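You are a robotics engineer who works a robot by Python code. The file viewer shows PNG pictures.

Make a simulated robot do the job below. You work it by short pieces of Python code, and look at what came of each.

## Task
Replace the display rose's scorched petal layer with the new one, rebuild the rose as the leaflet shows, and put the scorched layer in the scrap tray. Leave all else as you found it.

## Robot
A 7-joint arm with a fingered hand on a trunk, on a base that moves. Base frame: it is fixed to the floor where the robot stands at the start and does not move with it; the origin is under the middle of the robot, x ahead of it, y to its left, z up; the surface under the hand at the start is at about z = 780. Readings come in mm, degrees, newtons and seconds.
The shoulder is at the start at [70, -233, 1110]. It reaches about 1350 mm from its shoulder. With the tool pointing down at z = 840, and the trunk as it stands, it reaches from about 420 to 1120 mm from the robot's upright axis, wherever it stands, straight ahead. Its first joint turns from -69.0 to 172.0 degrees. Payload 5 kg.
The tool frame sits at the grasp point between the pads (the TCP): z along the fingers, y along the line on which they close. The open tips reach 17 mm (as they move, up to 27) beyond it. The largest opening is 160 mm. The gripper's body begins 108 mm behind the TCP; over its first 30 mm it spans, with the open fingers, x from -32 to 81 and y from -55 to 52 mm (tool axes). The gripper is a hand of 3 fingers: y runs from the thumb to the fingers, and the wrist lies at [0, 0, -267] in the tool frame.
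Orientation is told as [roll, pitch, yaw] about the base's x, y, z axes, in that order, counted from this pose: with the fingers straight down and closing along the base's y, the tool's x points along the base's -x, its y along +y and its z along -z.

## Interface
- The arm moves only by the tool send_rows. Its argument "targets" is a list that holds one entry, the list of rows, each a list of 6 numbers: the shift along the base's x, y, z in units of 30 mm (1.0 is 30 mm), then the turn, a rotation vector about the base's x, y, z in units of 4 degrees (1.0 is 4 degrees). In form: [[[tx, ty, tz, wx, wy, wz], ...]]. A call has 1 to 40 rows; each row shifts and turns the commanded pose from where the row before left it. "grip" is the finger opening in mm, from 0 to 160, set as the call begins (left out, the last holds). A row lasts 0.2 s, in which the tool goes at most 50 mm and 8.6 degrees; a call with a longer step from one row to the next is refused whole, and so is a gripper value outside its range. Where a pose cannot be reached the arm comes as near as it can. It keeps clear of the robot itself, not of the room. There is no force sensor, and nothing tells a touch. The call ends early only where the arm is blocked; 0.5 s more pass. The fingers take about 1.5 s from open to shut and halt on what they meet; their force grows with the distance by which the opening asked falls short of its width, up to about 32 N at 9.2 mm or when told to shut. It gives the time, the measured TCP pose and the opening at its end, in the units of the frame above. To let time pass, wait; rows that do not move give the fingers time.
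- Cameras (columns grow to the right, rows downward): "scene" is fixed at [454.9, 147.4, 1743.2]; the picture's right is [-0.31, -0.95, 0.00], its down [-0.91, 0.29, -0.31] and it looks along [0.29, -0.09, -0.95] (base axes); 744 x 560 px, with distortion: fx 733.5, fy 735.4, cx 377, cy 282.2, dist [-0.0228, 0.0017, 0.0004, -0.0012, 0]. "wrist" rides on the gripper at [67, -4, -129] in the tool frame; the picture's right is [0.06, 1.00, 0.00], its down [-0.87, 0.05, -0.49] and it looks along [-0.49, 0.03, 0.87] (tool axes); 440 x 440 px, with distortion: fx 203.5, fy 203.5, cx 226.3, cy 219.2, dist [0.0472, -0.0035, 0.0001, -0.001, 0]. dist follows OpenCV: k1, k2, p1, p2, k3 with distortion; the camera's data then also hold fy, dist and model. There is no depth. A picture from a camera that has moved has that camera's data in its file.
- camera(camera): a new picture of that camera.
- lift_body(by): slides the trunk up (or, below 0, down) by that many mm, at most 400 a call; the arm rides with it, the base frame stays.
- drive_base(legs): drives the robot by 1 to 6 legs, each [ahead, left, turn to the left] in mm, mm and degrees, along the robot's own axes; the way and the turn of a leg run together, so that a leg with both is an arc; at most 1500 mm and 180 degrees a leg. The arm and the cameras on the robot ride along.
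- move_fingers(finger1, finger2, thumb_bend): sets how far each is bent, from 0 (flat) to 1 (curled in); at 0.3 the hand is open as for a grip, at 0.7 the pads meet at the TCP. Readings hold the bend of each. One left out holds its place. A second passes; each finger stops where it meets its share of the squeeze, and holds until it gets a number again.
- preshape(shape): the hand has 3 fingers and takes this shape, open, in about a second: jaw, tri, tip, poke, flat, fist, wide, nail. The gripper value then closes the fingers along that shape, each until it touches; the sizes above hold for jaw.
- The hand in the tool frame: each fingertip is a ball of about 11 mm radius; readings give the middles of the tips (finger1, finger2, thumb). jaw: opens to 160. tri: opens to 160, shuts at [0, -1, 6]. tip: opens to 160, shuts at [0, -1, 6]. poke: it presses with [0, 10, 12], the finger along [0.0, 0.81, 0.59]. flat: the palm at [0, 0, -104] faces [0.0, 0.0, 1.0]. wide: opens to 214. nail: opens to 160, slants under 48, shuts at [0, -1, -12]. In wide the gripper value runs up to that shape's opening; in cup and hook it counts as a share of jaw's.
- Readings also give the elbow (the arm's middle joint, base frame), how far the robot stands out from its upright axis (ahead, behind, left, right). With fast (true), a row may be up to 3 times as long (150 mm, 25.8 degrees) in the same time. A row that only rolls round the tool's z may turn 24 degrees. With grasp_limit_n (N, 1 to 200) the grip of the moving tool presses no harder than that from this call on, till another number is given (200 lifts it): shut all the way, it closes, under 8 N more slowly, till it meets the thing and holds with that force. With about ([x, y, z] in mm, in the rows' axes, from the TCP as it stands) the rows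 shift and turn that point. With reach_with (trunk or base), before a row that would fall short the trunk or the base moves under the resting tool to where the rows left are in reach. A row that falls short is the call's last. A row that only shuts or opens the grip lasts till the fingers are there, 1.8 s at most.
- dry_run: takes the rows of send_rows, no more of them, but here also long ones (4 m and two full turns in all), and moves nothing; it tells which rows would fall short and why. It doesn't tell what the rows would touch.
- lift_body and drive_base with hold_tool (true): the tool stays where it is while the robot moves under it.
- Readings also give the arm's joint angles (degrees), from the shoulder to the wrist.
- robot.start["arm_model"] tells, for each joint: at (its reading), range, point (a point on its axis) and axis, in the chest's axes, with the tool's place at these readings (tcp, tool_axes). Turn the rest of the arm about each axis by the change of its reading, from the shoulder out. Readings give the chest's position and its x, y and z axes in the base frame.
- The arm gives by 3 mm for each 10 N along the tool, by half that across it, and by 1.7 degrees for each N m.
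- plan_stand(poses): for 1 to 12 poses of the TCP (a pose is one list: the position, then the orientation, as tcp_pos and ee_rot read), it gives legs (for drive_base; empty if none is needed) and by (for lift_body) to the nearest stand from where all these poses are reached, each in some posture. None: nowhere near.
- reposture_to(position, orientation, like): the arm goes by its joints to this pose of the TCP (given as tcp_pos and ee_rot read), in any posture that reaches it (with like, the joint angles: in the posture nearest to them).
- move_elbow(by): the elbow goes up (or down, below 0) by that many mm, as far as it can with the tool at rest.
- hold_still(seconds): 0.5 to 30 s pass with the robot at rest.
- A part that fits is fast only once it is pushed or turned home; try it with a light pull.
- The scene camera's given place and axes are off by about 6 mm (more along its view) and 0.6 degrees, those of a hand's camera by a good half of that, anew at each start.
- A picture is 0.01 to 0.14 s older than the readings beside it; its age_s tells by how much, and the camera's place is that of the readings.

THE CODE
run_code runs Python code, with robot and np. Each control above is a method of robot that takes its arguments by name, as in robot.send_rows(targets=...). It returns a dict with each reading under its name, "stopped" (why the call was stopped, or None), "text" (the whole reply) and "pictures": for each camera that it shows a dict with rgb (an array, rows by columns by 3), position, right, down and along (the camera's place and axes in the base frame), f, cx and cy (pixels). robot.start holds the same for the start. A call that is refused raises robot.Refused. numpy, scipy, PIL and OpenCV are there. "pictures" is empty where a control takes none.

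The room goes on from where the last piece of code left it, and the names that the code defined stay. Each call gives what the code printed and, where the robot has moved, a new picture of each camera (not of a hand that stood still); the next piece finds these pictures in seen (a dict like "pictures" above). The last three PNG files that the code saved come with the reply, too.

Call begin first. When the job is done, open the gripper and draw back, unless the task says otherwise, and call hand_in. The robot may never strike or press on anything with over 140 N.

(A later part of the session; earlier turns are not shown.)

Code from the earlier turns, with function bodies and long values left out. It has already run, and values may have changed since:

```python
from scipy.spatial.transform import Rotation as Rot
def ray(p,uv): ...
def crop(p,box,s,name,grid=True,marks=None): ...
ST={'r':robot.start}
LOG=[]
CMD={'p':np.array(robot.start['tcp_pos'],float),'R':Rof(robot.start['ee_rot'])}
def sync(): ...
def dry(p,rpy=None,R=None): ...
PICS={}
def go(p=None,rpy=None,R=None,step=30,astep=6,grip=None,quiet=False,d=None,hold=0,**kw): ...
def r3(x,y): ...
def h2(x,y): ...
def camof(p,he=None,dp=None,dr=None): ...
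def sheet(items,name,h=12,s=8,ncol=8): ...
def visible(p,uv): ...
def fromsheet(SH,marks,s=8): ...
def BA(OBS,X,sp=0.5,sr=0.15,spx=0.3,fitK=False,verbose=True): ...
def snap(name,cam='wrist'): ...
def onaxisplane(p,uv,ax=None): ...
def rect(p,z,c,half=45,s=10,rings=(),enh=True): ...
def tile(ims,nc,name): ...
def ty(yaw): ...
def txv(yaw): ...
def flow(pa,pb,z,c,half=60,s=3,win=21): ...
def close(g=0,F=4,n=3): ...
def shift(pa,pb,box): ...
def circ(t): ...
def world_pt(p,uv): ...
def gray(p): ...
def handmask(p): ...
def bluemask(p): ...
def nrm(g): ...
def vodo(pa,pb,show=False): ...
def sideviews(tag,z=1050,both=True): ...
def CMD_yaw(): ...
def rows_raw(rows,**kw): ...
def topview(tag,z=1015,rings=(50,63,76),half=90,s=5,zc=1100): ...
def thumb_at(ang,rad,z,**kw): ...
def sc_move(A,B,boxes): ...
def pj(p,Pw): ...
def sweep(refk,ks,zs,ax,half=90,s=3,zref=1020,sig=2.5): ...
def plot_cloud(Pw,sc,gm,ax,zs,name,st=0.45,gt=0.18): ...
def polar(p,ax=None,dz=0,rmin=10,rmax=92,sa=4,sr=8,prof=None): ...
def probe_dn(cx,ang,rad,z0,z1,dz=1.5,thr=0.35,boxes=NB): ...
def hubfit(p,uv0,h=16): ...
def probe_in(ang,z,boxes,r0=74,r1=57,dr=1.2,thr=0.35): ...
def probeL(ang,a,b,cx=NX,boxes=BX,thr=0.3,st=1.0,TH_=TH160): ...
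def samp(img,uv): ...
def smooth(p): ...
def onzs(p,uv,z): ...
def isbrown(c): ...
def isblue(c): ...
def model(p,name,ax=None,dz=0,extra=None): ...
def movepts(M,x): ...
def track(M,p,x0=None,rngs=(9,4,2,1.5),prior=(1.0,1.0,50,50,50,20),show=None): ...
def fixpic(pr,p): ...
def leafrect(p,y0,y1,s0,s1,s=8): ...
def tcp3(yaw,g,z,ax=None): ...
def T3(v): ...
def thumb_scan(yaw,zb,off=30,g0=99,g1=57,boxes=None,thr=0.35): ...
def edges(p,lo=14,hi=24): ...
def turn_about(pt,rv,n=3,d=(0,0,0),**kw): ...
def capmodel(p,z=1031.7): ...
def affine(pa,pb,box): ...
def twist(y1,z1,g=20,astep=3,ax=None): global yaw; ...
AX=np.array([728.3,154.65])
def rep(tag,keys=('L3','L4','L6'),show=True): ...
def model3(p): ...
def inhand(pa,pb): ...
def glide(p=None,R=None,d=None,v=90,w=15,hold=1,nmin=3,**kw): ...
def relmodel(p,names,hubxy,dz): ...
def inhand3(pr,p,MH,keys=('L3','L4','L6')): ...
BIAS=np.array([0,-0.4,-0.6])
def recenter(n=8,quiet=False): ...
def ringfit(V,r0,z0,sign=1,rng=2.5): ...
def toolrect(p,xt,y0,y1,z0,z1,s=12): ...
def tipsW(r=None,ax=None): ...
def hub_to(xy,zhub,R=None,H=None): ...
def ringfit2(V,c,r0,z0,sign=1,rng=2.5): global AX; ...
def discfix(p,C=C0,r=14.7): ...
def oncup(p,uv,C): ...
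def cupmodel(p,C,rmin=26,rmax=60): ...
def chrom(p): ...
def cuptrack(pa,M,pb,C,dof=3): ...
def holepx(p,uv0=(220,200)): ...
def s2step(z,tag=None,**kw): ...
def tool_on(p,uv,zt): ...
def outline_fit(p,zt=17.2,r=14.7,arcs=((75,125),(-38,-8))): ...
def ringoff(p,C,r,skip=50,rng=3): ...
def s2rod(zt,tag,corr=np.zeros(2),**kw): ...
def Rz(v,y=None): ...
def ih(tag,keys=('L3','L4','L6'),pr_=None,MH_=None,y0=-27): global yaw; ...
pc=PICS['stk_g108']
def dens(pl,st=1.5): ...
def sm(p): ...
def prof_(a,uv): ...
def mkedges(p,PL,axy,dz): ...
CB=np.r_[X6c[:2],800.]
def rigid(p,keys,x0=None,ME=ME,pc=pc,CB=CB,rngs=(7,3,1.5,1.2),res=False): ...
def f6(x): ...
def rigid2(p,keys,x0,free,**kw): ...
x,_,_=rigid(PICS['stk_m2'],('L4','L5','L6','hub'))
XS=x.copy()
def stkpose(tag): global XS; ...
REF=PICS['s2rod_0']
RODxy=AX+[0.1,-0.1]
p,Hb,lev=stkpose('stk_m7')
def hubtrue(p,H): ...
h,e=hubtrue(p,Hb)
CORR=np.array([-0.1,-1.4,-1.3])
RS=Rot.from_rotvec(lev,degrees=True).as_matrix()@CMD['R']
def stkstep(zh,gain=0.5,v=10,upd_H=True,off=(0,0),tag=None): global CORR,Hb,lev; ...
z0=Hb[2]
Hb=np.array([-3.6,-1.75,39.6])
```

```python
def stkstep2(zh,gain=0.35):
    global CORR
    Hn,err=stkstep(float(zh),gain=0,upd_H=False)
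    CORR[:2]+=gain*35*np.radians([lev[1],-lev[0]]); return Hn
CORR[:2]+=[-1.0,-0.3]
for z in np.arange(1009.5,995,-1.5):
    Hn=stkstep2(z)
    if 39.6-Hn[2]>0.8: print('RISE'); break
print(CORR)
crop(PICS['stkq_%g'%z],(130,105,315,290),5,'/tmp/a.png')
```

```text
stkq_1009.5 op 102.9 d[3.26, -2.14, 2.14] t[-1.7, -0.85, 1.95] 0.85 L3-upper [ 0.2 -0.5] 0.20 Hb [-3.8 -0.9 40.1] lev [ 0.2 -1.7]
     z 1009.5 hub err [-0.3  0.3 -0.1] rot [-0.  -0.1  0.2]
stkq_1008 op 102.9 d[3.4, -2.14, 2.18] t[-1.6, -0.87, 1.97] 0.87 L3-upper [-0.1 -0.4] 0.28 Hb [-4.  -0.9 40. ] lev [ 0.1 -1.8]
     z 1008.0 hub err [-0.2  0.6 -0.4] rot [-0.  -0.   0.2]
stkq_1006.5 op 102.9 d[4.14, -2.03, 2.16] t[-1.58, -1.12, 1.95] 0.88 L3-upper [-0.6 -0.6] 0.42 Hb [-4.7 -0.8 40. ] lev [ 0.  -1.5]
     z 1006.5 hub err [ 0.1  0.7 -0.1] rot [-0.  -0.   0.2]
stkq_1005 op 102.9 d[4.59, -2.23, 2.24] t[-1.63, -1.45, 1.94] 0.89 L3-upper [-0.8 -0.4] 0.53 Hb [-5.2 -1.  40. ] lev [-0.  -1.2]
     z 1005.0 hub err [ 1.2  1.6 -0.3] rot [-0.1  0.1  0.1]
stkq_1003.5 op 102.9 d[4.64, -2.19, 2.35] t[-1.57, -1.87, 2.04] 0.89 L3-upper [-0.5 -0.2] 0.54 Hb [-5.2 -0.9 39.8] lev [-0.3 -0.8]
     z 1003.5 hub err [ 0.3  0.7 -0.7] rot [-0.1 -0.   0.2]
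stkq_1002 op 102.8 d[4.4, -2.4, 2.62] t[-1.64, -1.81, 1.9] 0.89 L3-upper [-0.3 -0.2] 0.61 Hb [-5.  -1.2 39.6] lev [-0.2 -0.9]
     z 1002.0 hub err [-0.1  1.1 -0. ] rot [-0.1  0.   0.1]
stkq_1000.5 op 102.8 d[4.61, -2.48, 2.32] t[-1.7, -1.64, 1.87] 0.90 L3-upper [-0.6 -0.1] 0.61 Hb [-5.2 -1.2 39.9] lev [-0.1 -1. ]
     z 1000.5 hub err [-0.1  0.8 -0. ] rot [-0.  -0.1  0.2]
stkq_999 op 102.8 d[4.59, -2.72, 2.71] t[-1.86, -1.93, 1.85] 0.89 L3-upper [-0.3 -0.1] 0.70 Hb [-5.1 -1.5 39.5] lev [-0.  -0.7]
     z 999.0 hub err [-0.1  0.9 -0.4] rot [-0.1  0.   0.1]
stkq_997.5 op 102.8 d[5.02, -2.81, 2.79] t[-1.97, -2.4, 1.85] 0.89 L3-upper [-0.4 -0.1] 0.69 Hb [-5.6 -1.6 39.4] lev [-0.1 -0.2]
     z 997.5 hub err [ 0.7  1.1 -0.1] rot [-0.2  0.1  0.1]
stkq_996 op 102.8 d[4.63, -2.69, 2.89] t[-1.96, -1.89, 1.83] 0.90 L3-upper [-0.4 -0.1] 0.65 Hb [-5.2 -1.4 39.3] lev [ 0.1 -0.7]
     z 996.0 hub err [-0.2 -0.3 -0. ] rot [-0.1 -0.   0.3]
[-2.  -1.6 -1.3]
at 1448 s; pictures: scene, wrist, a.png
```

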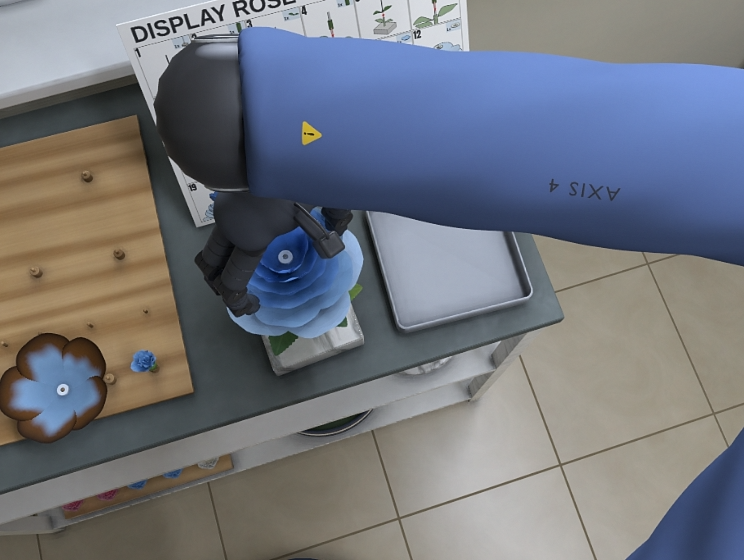

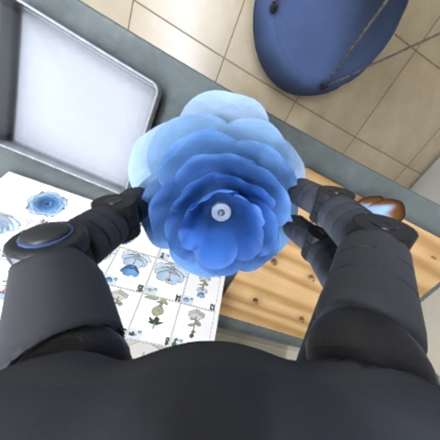

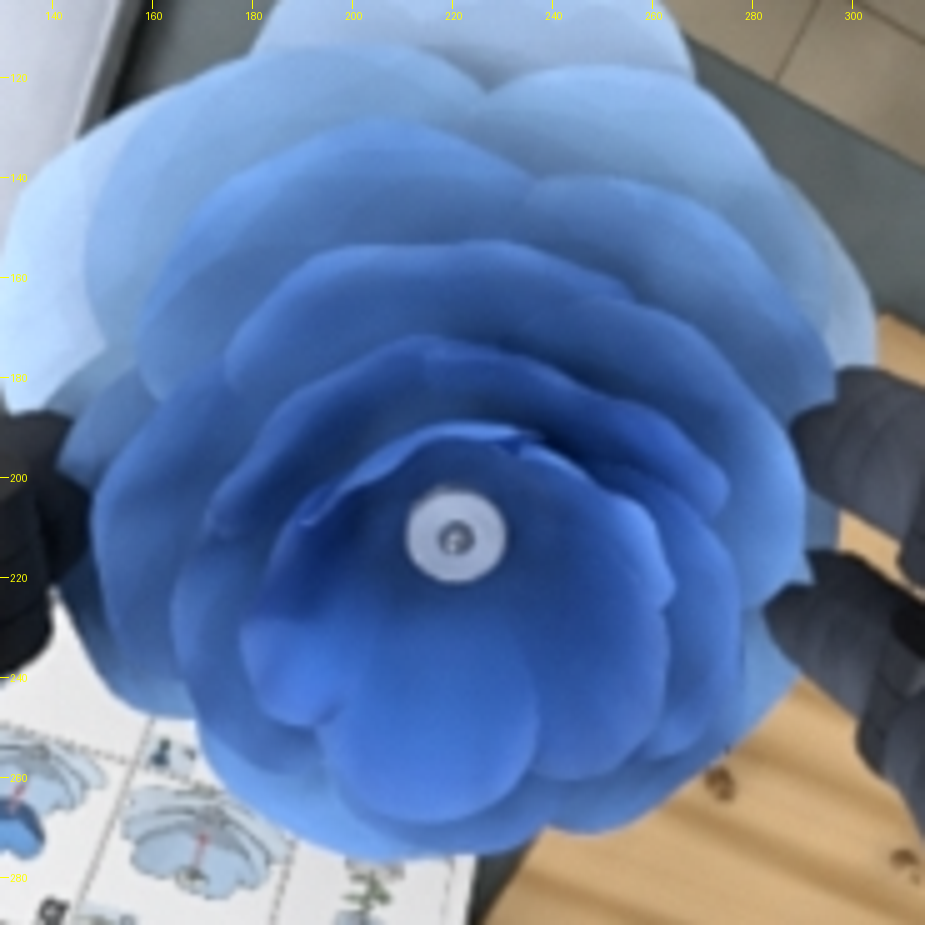

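```python
def bore_pt():
    X=CB+XS[:3]+Rot.from_rotvec(XS[3:],degrees=True).apply([0,0,22.]); return CMD['p']+CMD['R']@((X-pc['cp'])@pc['cR'])
glide(d=[0,0,-2],v=8,nmin=2); p,Hn,lev=stkpose('stkq_994')
pt=bore_pt(); print(pt)
for k in range(3):
    turn_about(pt,[0,0,-9.2],n=5); p,Hn,lev=stkpose('stkq_t%d'%k)
yaw=21-27.6
print(ST['r']['ee_rot'],ST['r']['tcp_pos'],CMD['p'])
pref=p
for k in range(2):
    glide(d=[0.3*35*np.radians(lev[1]),-0.3*35*np.radians(lev[0]),-1.6],v=8,nmin=2,hold=2); p,Hn,lev=stkpose('stkq_d%d'%k); print(vodo(pref,p)[0].round(2),ST['r']['tcp_pos'])
crop(p,(110,85,335,300),5,'/tmp/a.png')
```

```text
stkq_994 op 102.7 d[5.18, -2.77, 2.98] t[-2.01, -2.75, 1.7] 0.88 L3-upper [-0.4 -0.2] 0.61 Hb [-5.7 -1.5 39.2] lev [-0.2  0.1]
[ 728.   153.6 1015. ]
stkq_t0 op 102.6 d[4.7, -3.14, 2.95] t[-2.25, -2.15, 1.26] 0.88 L3-upper [-0.3  0.1] 0.57 Hb [-5.2 -1.9 39.2] lev [ 0.2 -0.4]
stkq_t1 op 102.5 d[4.16, -2.82, 2.73] t[-2.12, -1.69, 1.54] 0.89 L3-upper [-0.  0.] 0.51 Hb [-4.7 -1.6 39.5] lev [ 0.1 -0.9]
stkq_t2 op 102.5 d[4.26, -2.75, 2.76] t[-2.03, -1.63, 1.56] 0.87 L3-upper [-0.1 -0. ] 0.49 Hb [-4.8 -1.5 39.4] lev [-0.2 -0.9]
[3.6, 3.0, -6.6] [725.3, 155.0, 1033.9] [ 725.   153.3 1032.5]
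stkq_d0 op 102.5 d[4.28, -2.93, 2.92] t[-2.13, -1.91, 1.29] 0.88 L3-upper [0. 0.] 0.55 Hb [-4.8 -1.7 39.3] lev [-0.  -0.7]
[-0.4  0.1 -0.1 -0.   0.1  0.1] [725.8, 154.7, 1030.2]
stkq_d1 op 102.5 d[4.59, -2.96, 3.18] t[-2.14, -2.32, 1.18] 0.88 L3-upper [0.  0.2] 0.52 Hb [-5.1 -1.7 39. ] lev [ 0.  -0.3]
[-0.5 -0.4 -0.5 -0.   0.1  0.1] [725.3, 154.5, 1029.6]
at 1455 s; pictures: scene, wrist, a.png
```

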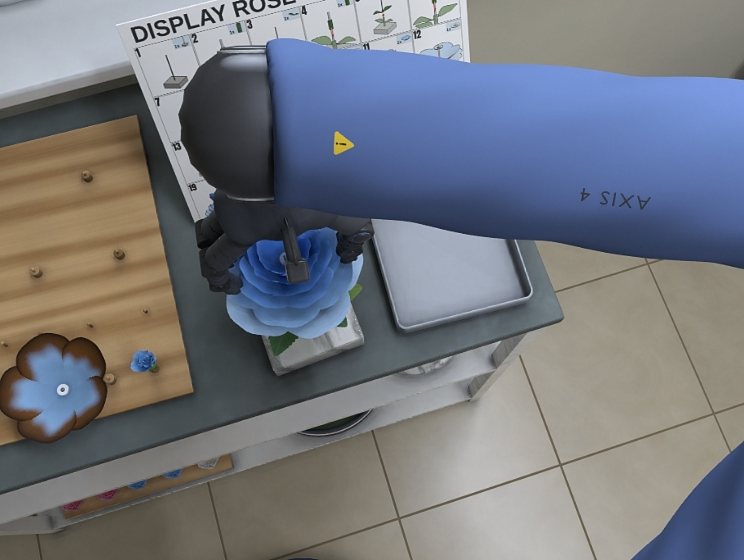

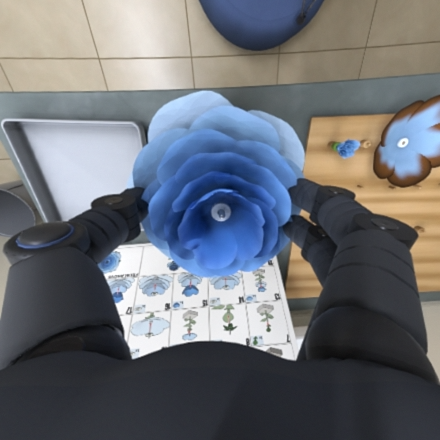

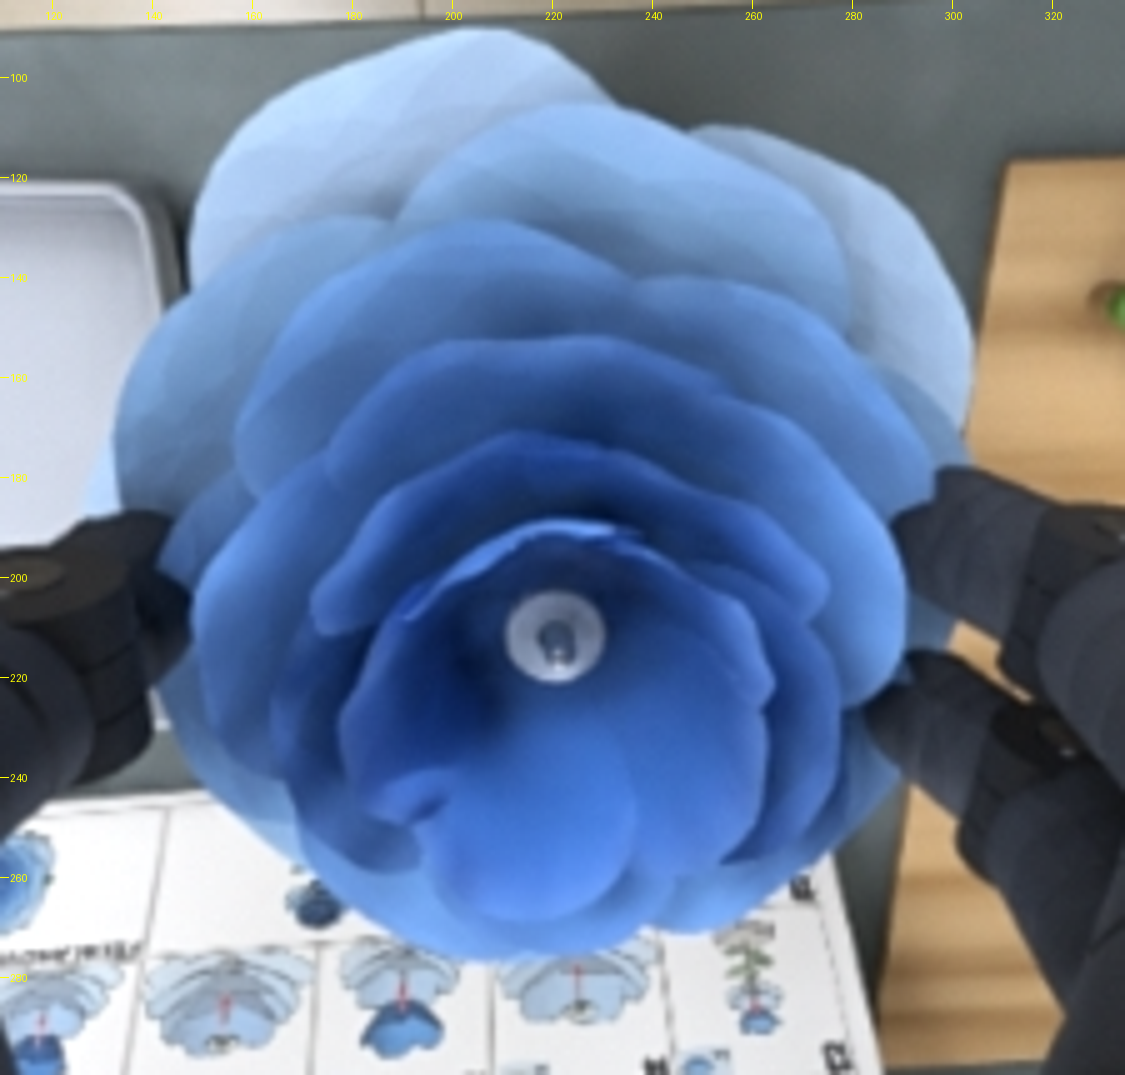

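```python
for k in range(2):
    glide(d=[0,0,-1.3],v=8,nmin=2,hold=2); p,Hn,lev=stkpose('stkq_e%d'%k); print(vodo(pref,p)[0].round(2),ST['r']['tcp_pos'])
    if Hn[2]<38.5: break
for g in (106,110,115,122):
    go(grip=g,hold=3,quiet=True,grasp_limit_n=2.8 if g<110 else 200); p,Hn,lev=stkpose('stkq_o%d'%g); print('   hub bottom z',hubtrue(p,Hn)[0].round(1))
crop(p,(110,85,335,300),5,'/tmp/a.png')
```

```text
stkq_e0 op 102.5 d[4.52, -2.97, 3.17] t[-2.15, -2.23, 1.22] 0.88 L3-upper [0.  0.2] 0.58 Hb [-5.1 -1.7 39. ] lev [ 0.  -0.3]
[-0.6 -0.   0.2 -0.   0.   0.1] [724.8, 154.4, 1027.6]
stkq_e1 op 102.5 d[4.16, -3.01, 3.15] t[-2.13, -1.75, 1.31] 0.88 L3-upper [0.1 0.2] 0.57 Hb [-4.7 -1.8 39. ] lev [-0.1 -0.8]
[-0.2 -0.   1.  -0.   0.1  0.1] [725.2, 154.5, 1027.2]
stkq_o106 op 105.0 d[4.62, -3.24, 3.29] t[-2.24, -3.23, 2.21] 0.85 L3-upper [-0.   0.1] 0.54 Hb [-5.2 -2.  38.9] lev [0.2 0.7]
   hub bottom z [729.7 151.8 991.9]
stkq_o110 op 108.9 d[4.62, -4.22, 2.92] t[-2.73, -2.37, 1.59] 0.88 L3-upper [-0.1  0.2] 0.54 Hb [-5.2 -3.  39.2] lev [ 0.6 -0.3]
   hub bottom z [729.3 153.1 987.9]
stkq_o115 op 112.8 d[4.81, -4.17, 2.85] t[-3.01, -2.5, 1.56] 0.87 L3-upper [-0.1  0.3] 0.51 Hb [-5.4 -2.9 39.3] lev [ 0.9 -0.2]
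   hub bottom z [726.1 154.2 986.8]
stkq_o122 op 119.5 d[4.81, -4.07, 2.81] t[-2.92, -2.5, 1.55] 0.86 L3-upper [-0.1  0.3] 0.57 Hb [-5.4 -2.8 39.3] lev [ 0.8 -0.1]
   hub bottom z [736.  153.8 993.7]
at 1462 s; pictures: scene, wrist, a.png
```

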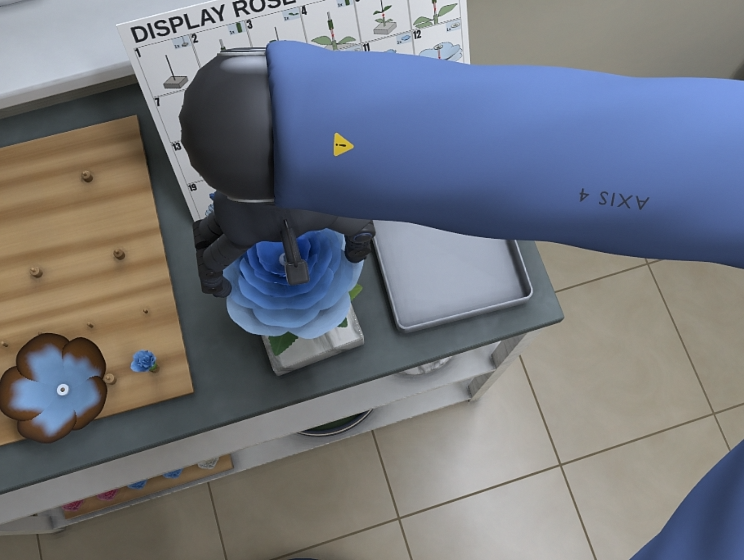

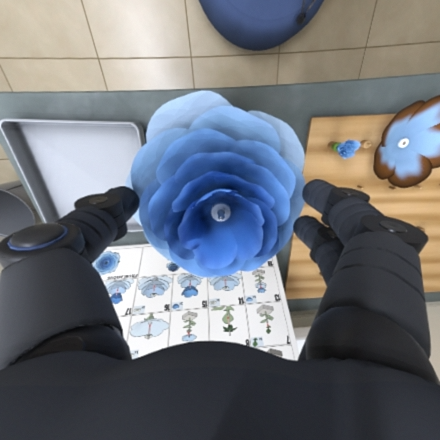

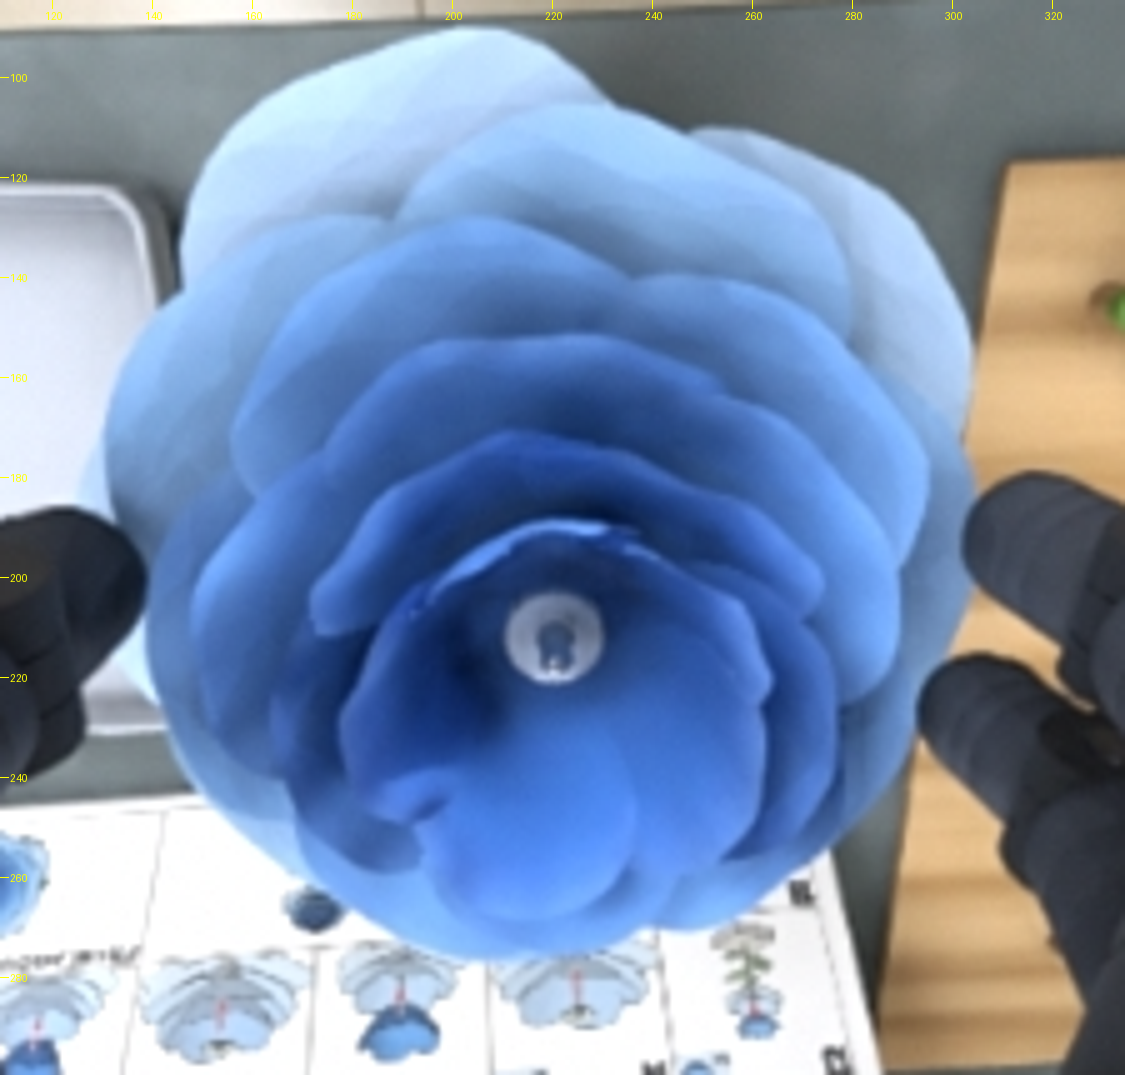

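```python
go(d=[0,0,2],grip=130,hold=3,quiet=True)
go(d=[0,0,20],step=5,quiet=True,grip=140)
go([730,154,1110],quiet=True)
go([790,155,1110],[0,0,0],quiet=True,hold=2); yaw=0
for z in (1113,1107,1110): go([790,155,z],quiet=True,hold=1)
recenter(4); print(LOG[-1][3]); go([795,155,1110],[0,0,0],hold=2); p=snap('top_stk')
polar(p,rmin=15,rmax=88).save('/tmp/a.png')
rect(p,1035,AX,half=75,s=6,rings=(70,)).save('/tmp/b.png')
print([k for k in PICS if k.startswith(('top','tc','bud','ring','u','v'))])
```

```text
recentered [1.3 0.9 0.9] rot err [ 0.3 -0.1 -0.3]
[ 0.3 -0.2 -0.3]
t 1468.9 cmd [ 795.  155. 1110.] rot [0.3, -0.1, -0.3] open 139.8 err [-1.4 -0.3 -0.2] [ 0.3 -0.1 -0.3]
['tc', 'u90', 'v90', 'u0', 'u280', 'v280', 'bud_d1076', 'bud_d1072', 'bud_d1070', 'bud_d1068', 'bud_g', 'bud_l0', 'bud_l1', 'bud_l2', 'bud_d', 'bud_g2', 'bud_m0', 'bud_m1', 'bud_m2', 'bud_o', 'tc_b', 'u90_b', 'v90_b', 'tc_c', 'u90_c', 'v90_c', 'u0_c', 'u280_c', 'v280_c', 'tc_d', 'tc_e', 'tc_f', 'v90_f', 'u90_g', 'v90_g', 'tc_g', 'tc_h', 'tc_i', 'tc_j', 'bud_parked_g', 'bud_parked_o', 'tc_k', 'tc_l', 'tc_m', 'tc_n', 'top_N', 'top_S2', 'top_stk']
at 1469 s; pictures: scene, wrist, a.png, b.png
```

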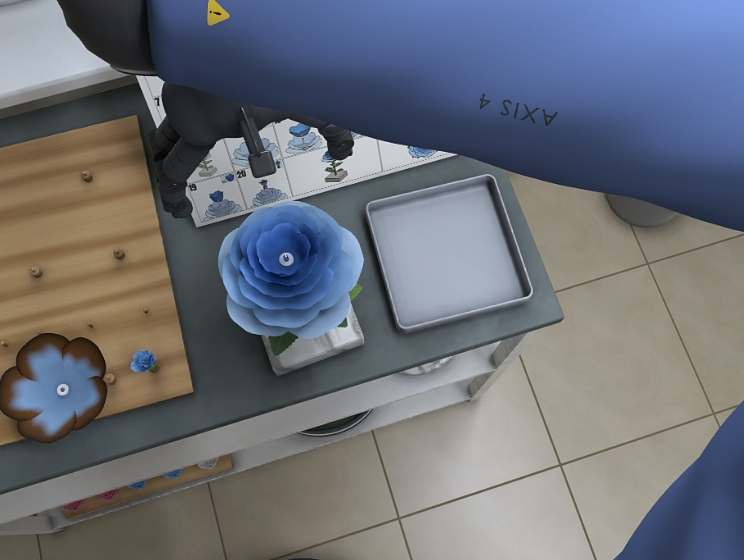

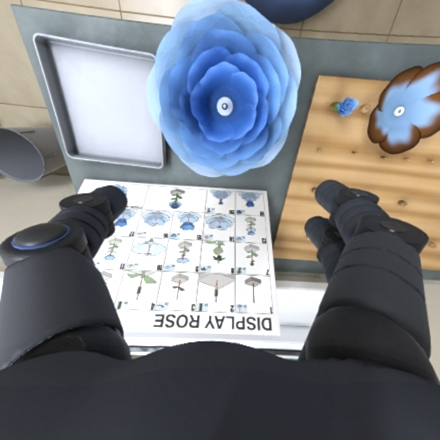

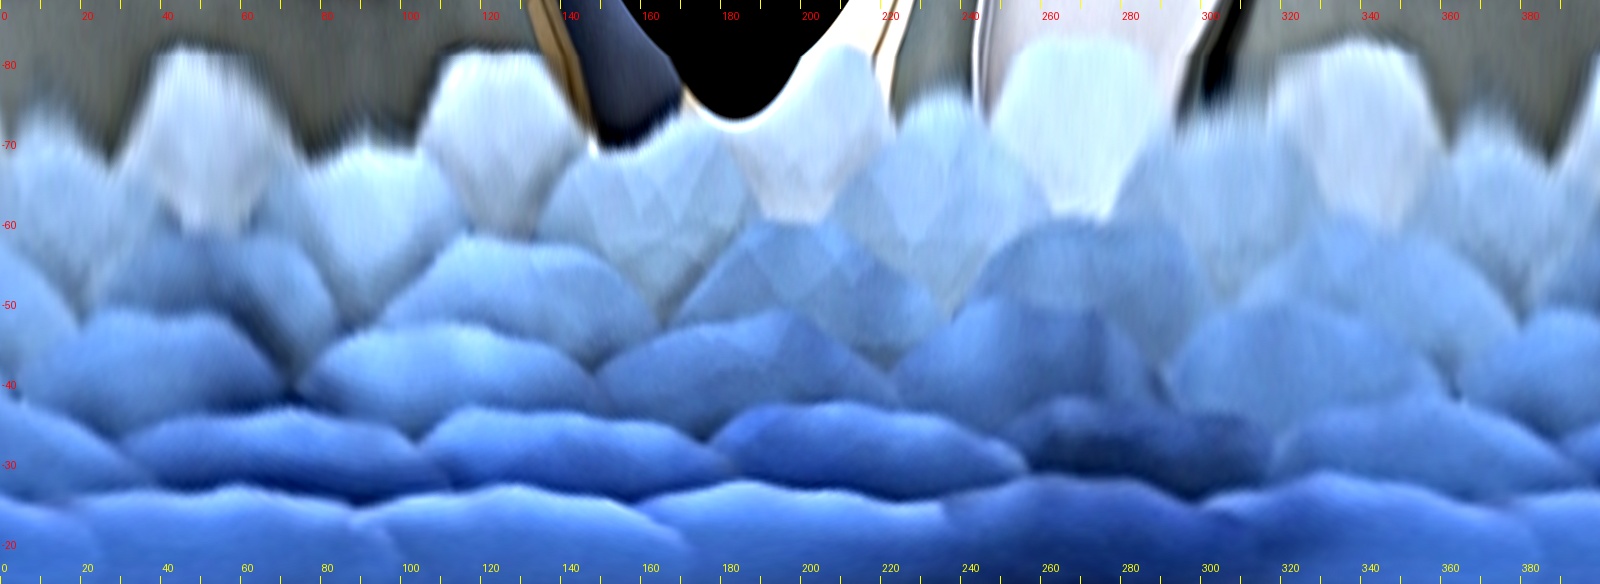

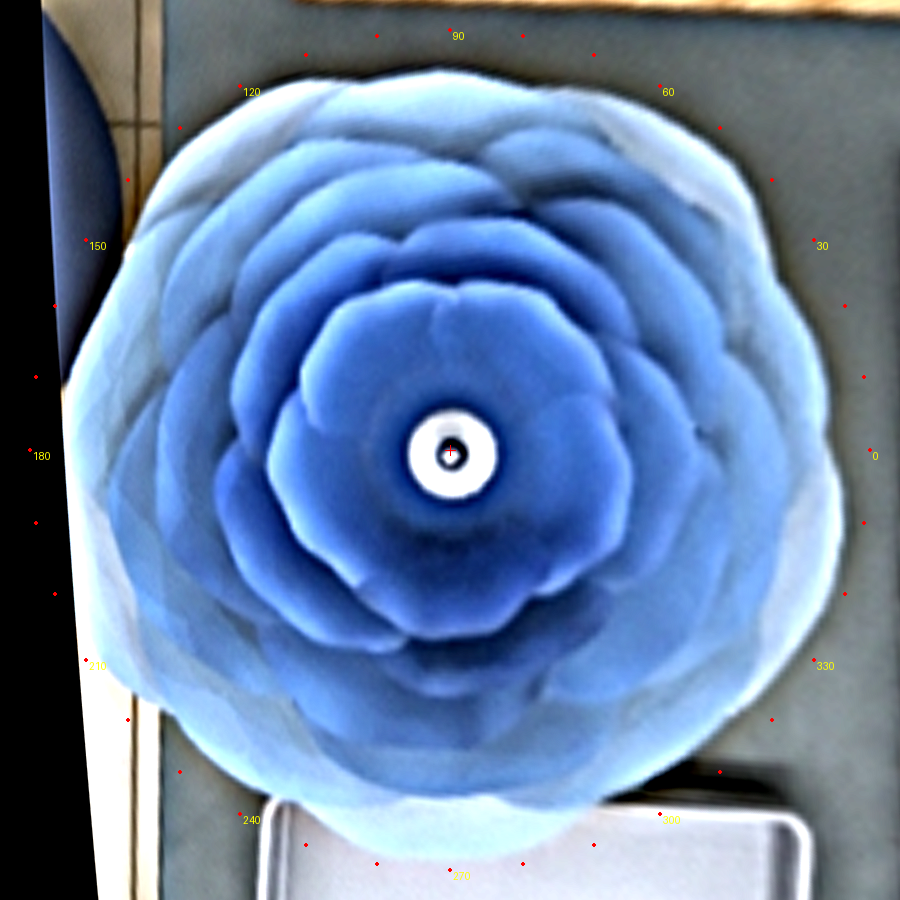

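```python
polar(PICS['tc'],rmin=8,rmax=88).save('/tmp/a.png')
print([k for k in PICS][:60])
import os,glob
print(sorted(glob.glob('*.png'))[:50], os.getcwd())
```

```text
['r0', 'r1', 'r2', 'r3', 's0', 's1', 's2', 's3', 'scene1', 's4', 'l0', 'l1', 'l2', 'scene2', 'b00', 'b0', 'b01', 'f0', 'b1', 'h_jaw_48', 'h_jaw_15', 'h_tri_48', 'h_tri_15', 'h_tip_48', 'h_tip_15', 'h_nail_48', 'h_nail_15', 'p0', 'p1', 'p2', 'p3', 'p4', 'p5', 'p6', 'p7', 'p8', 'c0', 'c1', 'c2', 'c3', 'c4', 'c5', 'c6', 't0', 't270', 't90', 't180', 'tc', 'u90', 'v90', 'u0', 'u280', 'v280', 'side_jaw_130', 'side_jaw_80', 'side_jaw_50', 'side_jaw_28', 'side_nail_48', 'side_nail_25', 'bud_d1076']
['a.png', 'a2.png', 'b.png', 'c.png', 's1.png', 's20.png'] /workdir/runs/start0
at 1469 s; pictures: a.png
```

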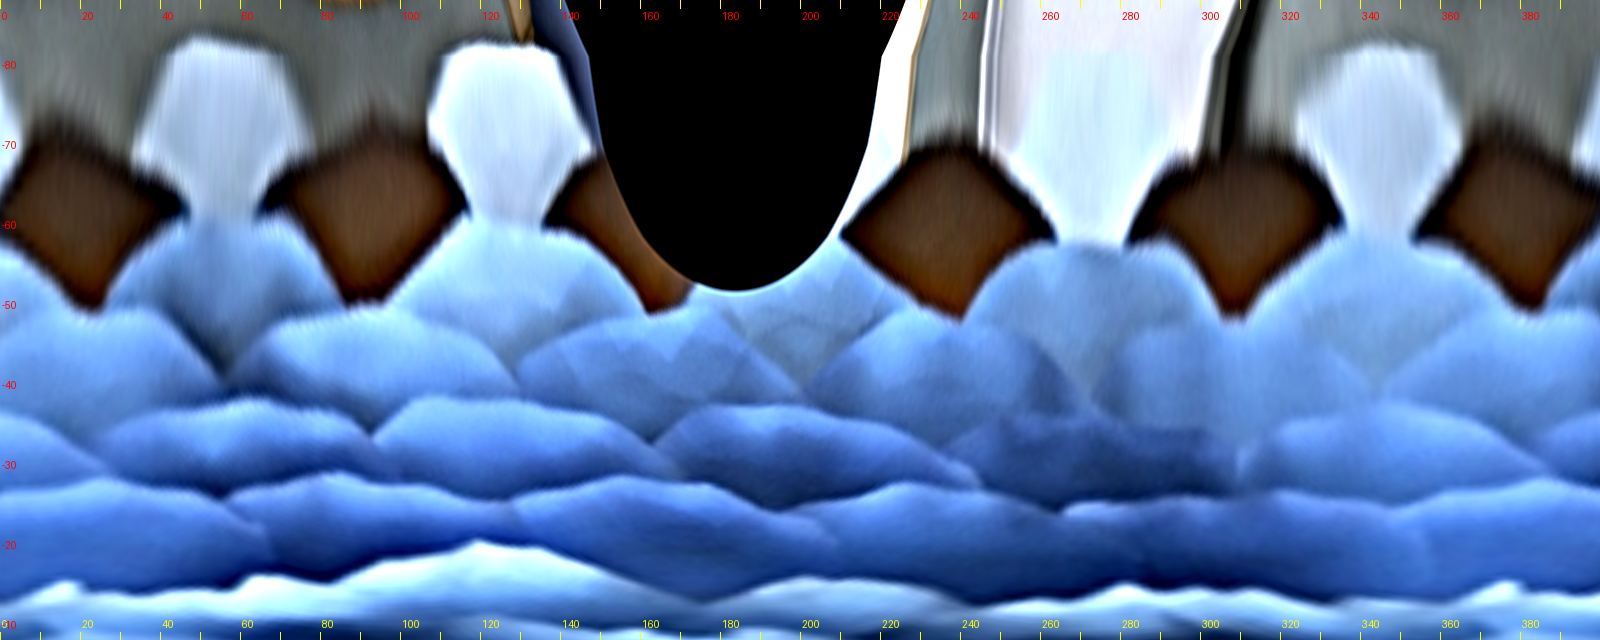

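```python
sideviews('p',both=False); yaw=0
a,b=PICS['v90'],PICS['v90_p']; e=vodo(a,b)[0]; print(e)
tile([crop(a,(120,110,330,300),4,None),crop(b,(120,110,330,300),4,None)],2,'/tmp/a.png')
a,b=PICS['u90'],PICS['u90_p']; print(vodo(a,b)[0])
tile([crop(a,(120,110,330,300),4,None),crop(b,(120,110,330,300),4,None)],2,'/tmp/b.png')
```

```text
[-0.2  1.1 -0.4  0.6  0.4  0. ]
[-0.2 -1.2 -0.5  0.2  0.3 -0.1]
at 1483 s; pictures: scene, wrist, a.png, b.png
```

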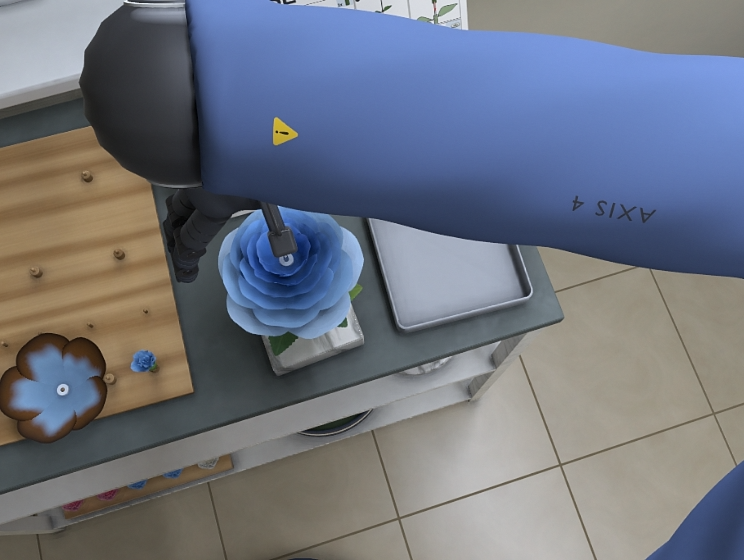

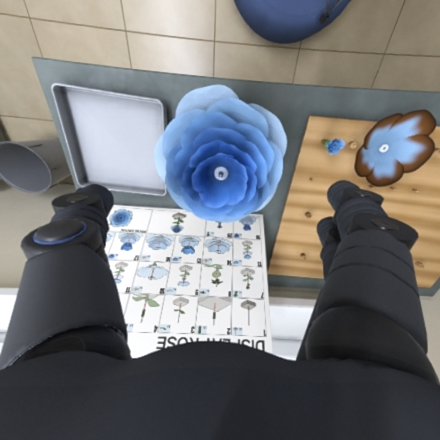

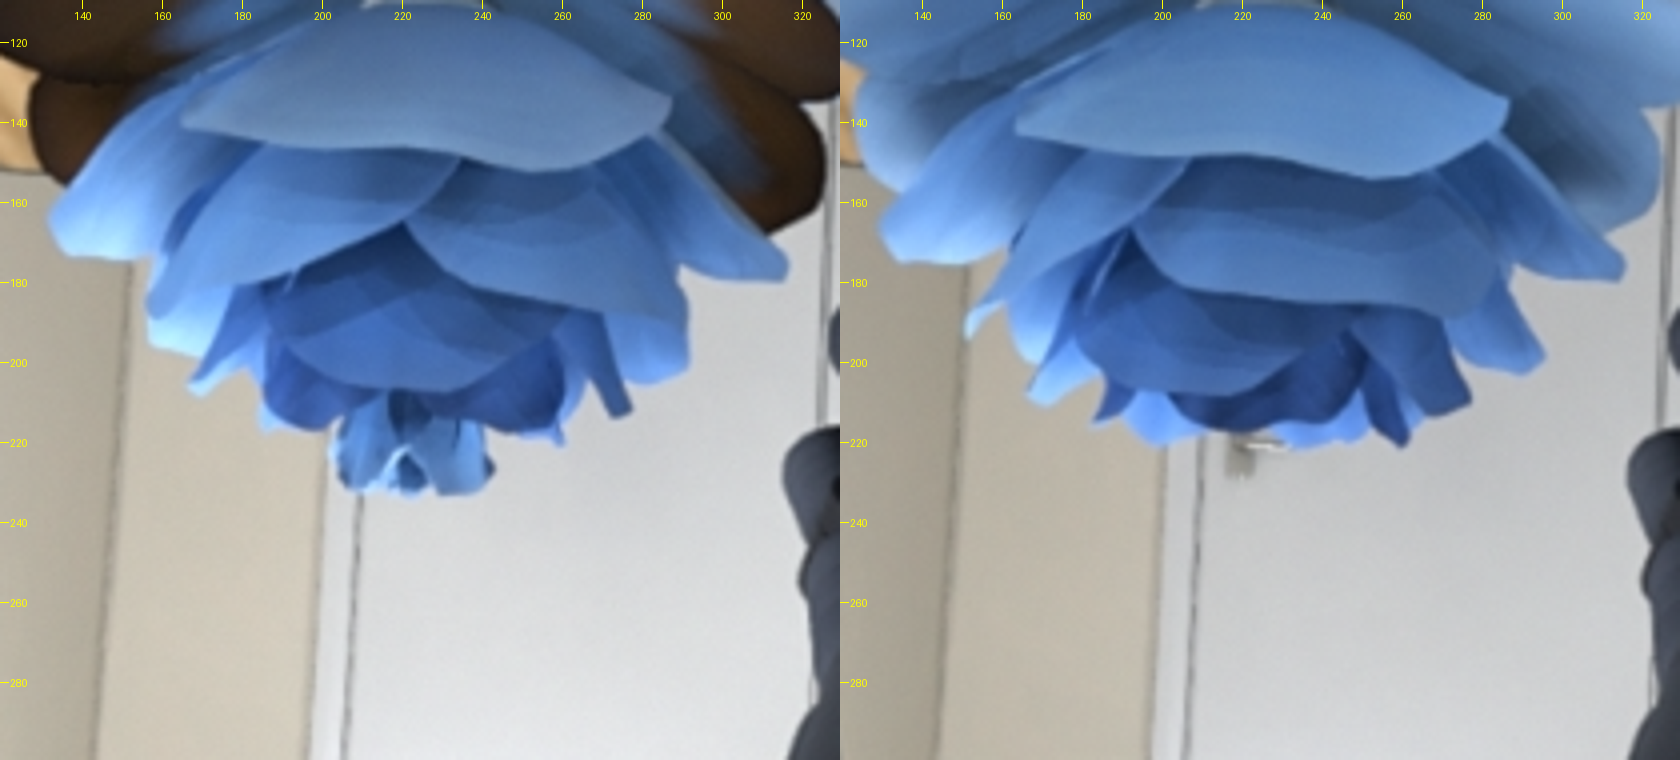

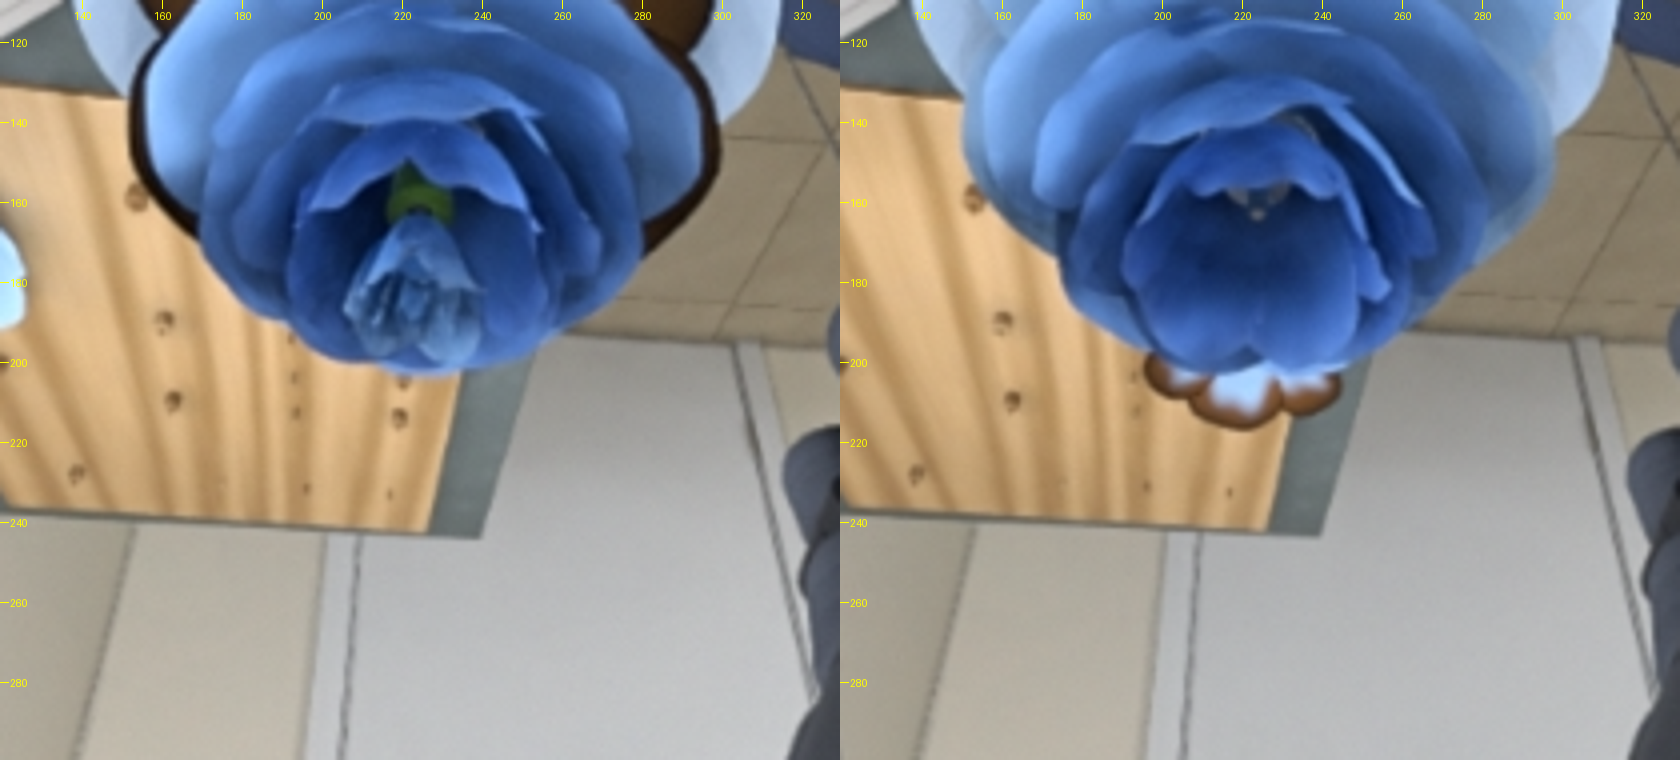

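```python
b=PICS['v90_p']
def ony(p,uv,y):
    o_,d_=ray(p,np.array(uv,float)); return o_+d_*(y-o_[1])/d_[1]
for n_,uvs in dict(L6=[(260,221),(184,215)],L5=[(277,211),(167,210)],L4=[(294,202),(151,193)]).items():
    for uv in uvs: X=ony(b,uv,AX[1]); print(n_,round(X[0]-AX[0],1),round(X[2],1))
for n_,uv,r_ in [('L6 near',(228,217),26),('L5 near',(212,208),36),('L4 near',(262,188),44),('L3 near',(222,148),57),('L6 far',(243,221),-26),('L6 far',(200,220),-22)]:
    X=ony(b,uv,AX[1]-r_); print(n_,round(X[0]-AX[0],1),round(X[2],1))
print(b['position'])
```

```text
L6 -25.3 1056.5
L6 27.3 1055.2
L5 -36.9 1048.9
L5 39.0 1052.4
L4 -48.6 1042.0
L4 50.4 1041.4
L6 near -1.9 1056.4
L5 near 7.0 1052.8
L4 near -16.8 1042.6
L3 near 3.4 1029.6
L6 far -16.5 1056.1
L6 far 18.3 1057.3
[ 731.2   13.9 1062.8]
at 1483 s; pictures: none, as the robot has not moved
```

```python
yaw=33
go(tcp3(33,25,1105),[-0.3,0.1,33.3],grip=25,hold=6,quiet=True)
for z in (1098,1092,1087): go(tcp3(33,25,z),quiet=True,hold=1)
recenter(3); print(LOG[-1][3],ST['r']['ee_rot'])
go(tcp3(33,25,1083),hold=2); p=snap('l6_h0')
print(tipsW(ax=AX))
def tipmarks(p): 
    return pj(p,p['cp']+(p['tips']+[0,0,11])@p['cR'].T)
m=pj(p,np.array([[AX[0],AX[1],1022.],[AX[0],AX[1],1034.5]]))
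crop(p,(150,120,300,270),6,'/tmp/a.png',marks=m)
```

```text
recentered [-1.   0.4  0.4] rot err [ 0.5 -0.2 -0.2]
[ 0.5 -0.2 -0.2] [0.0, -0.3, 33.1]
t 1488.5 cmd [ 729.2  153.3 1083. ] rot [0.0, -0.4, 33.1] open 24.4 err [ 0.1 -0.1 -1.1] [ 0.5 -0.3 -0.2]
[[ 158.6   26.5 1077.3]
 [  88.3   26.3 1077.2]
 [ 302.4   25.3 1077.8]]
at 1488 s; pictures: scene, wrist, a.png
```

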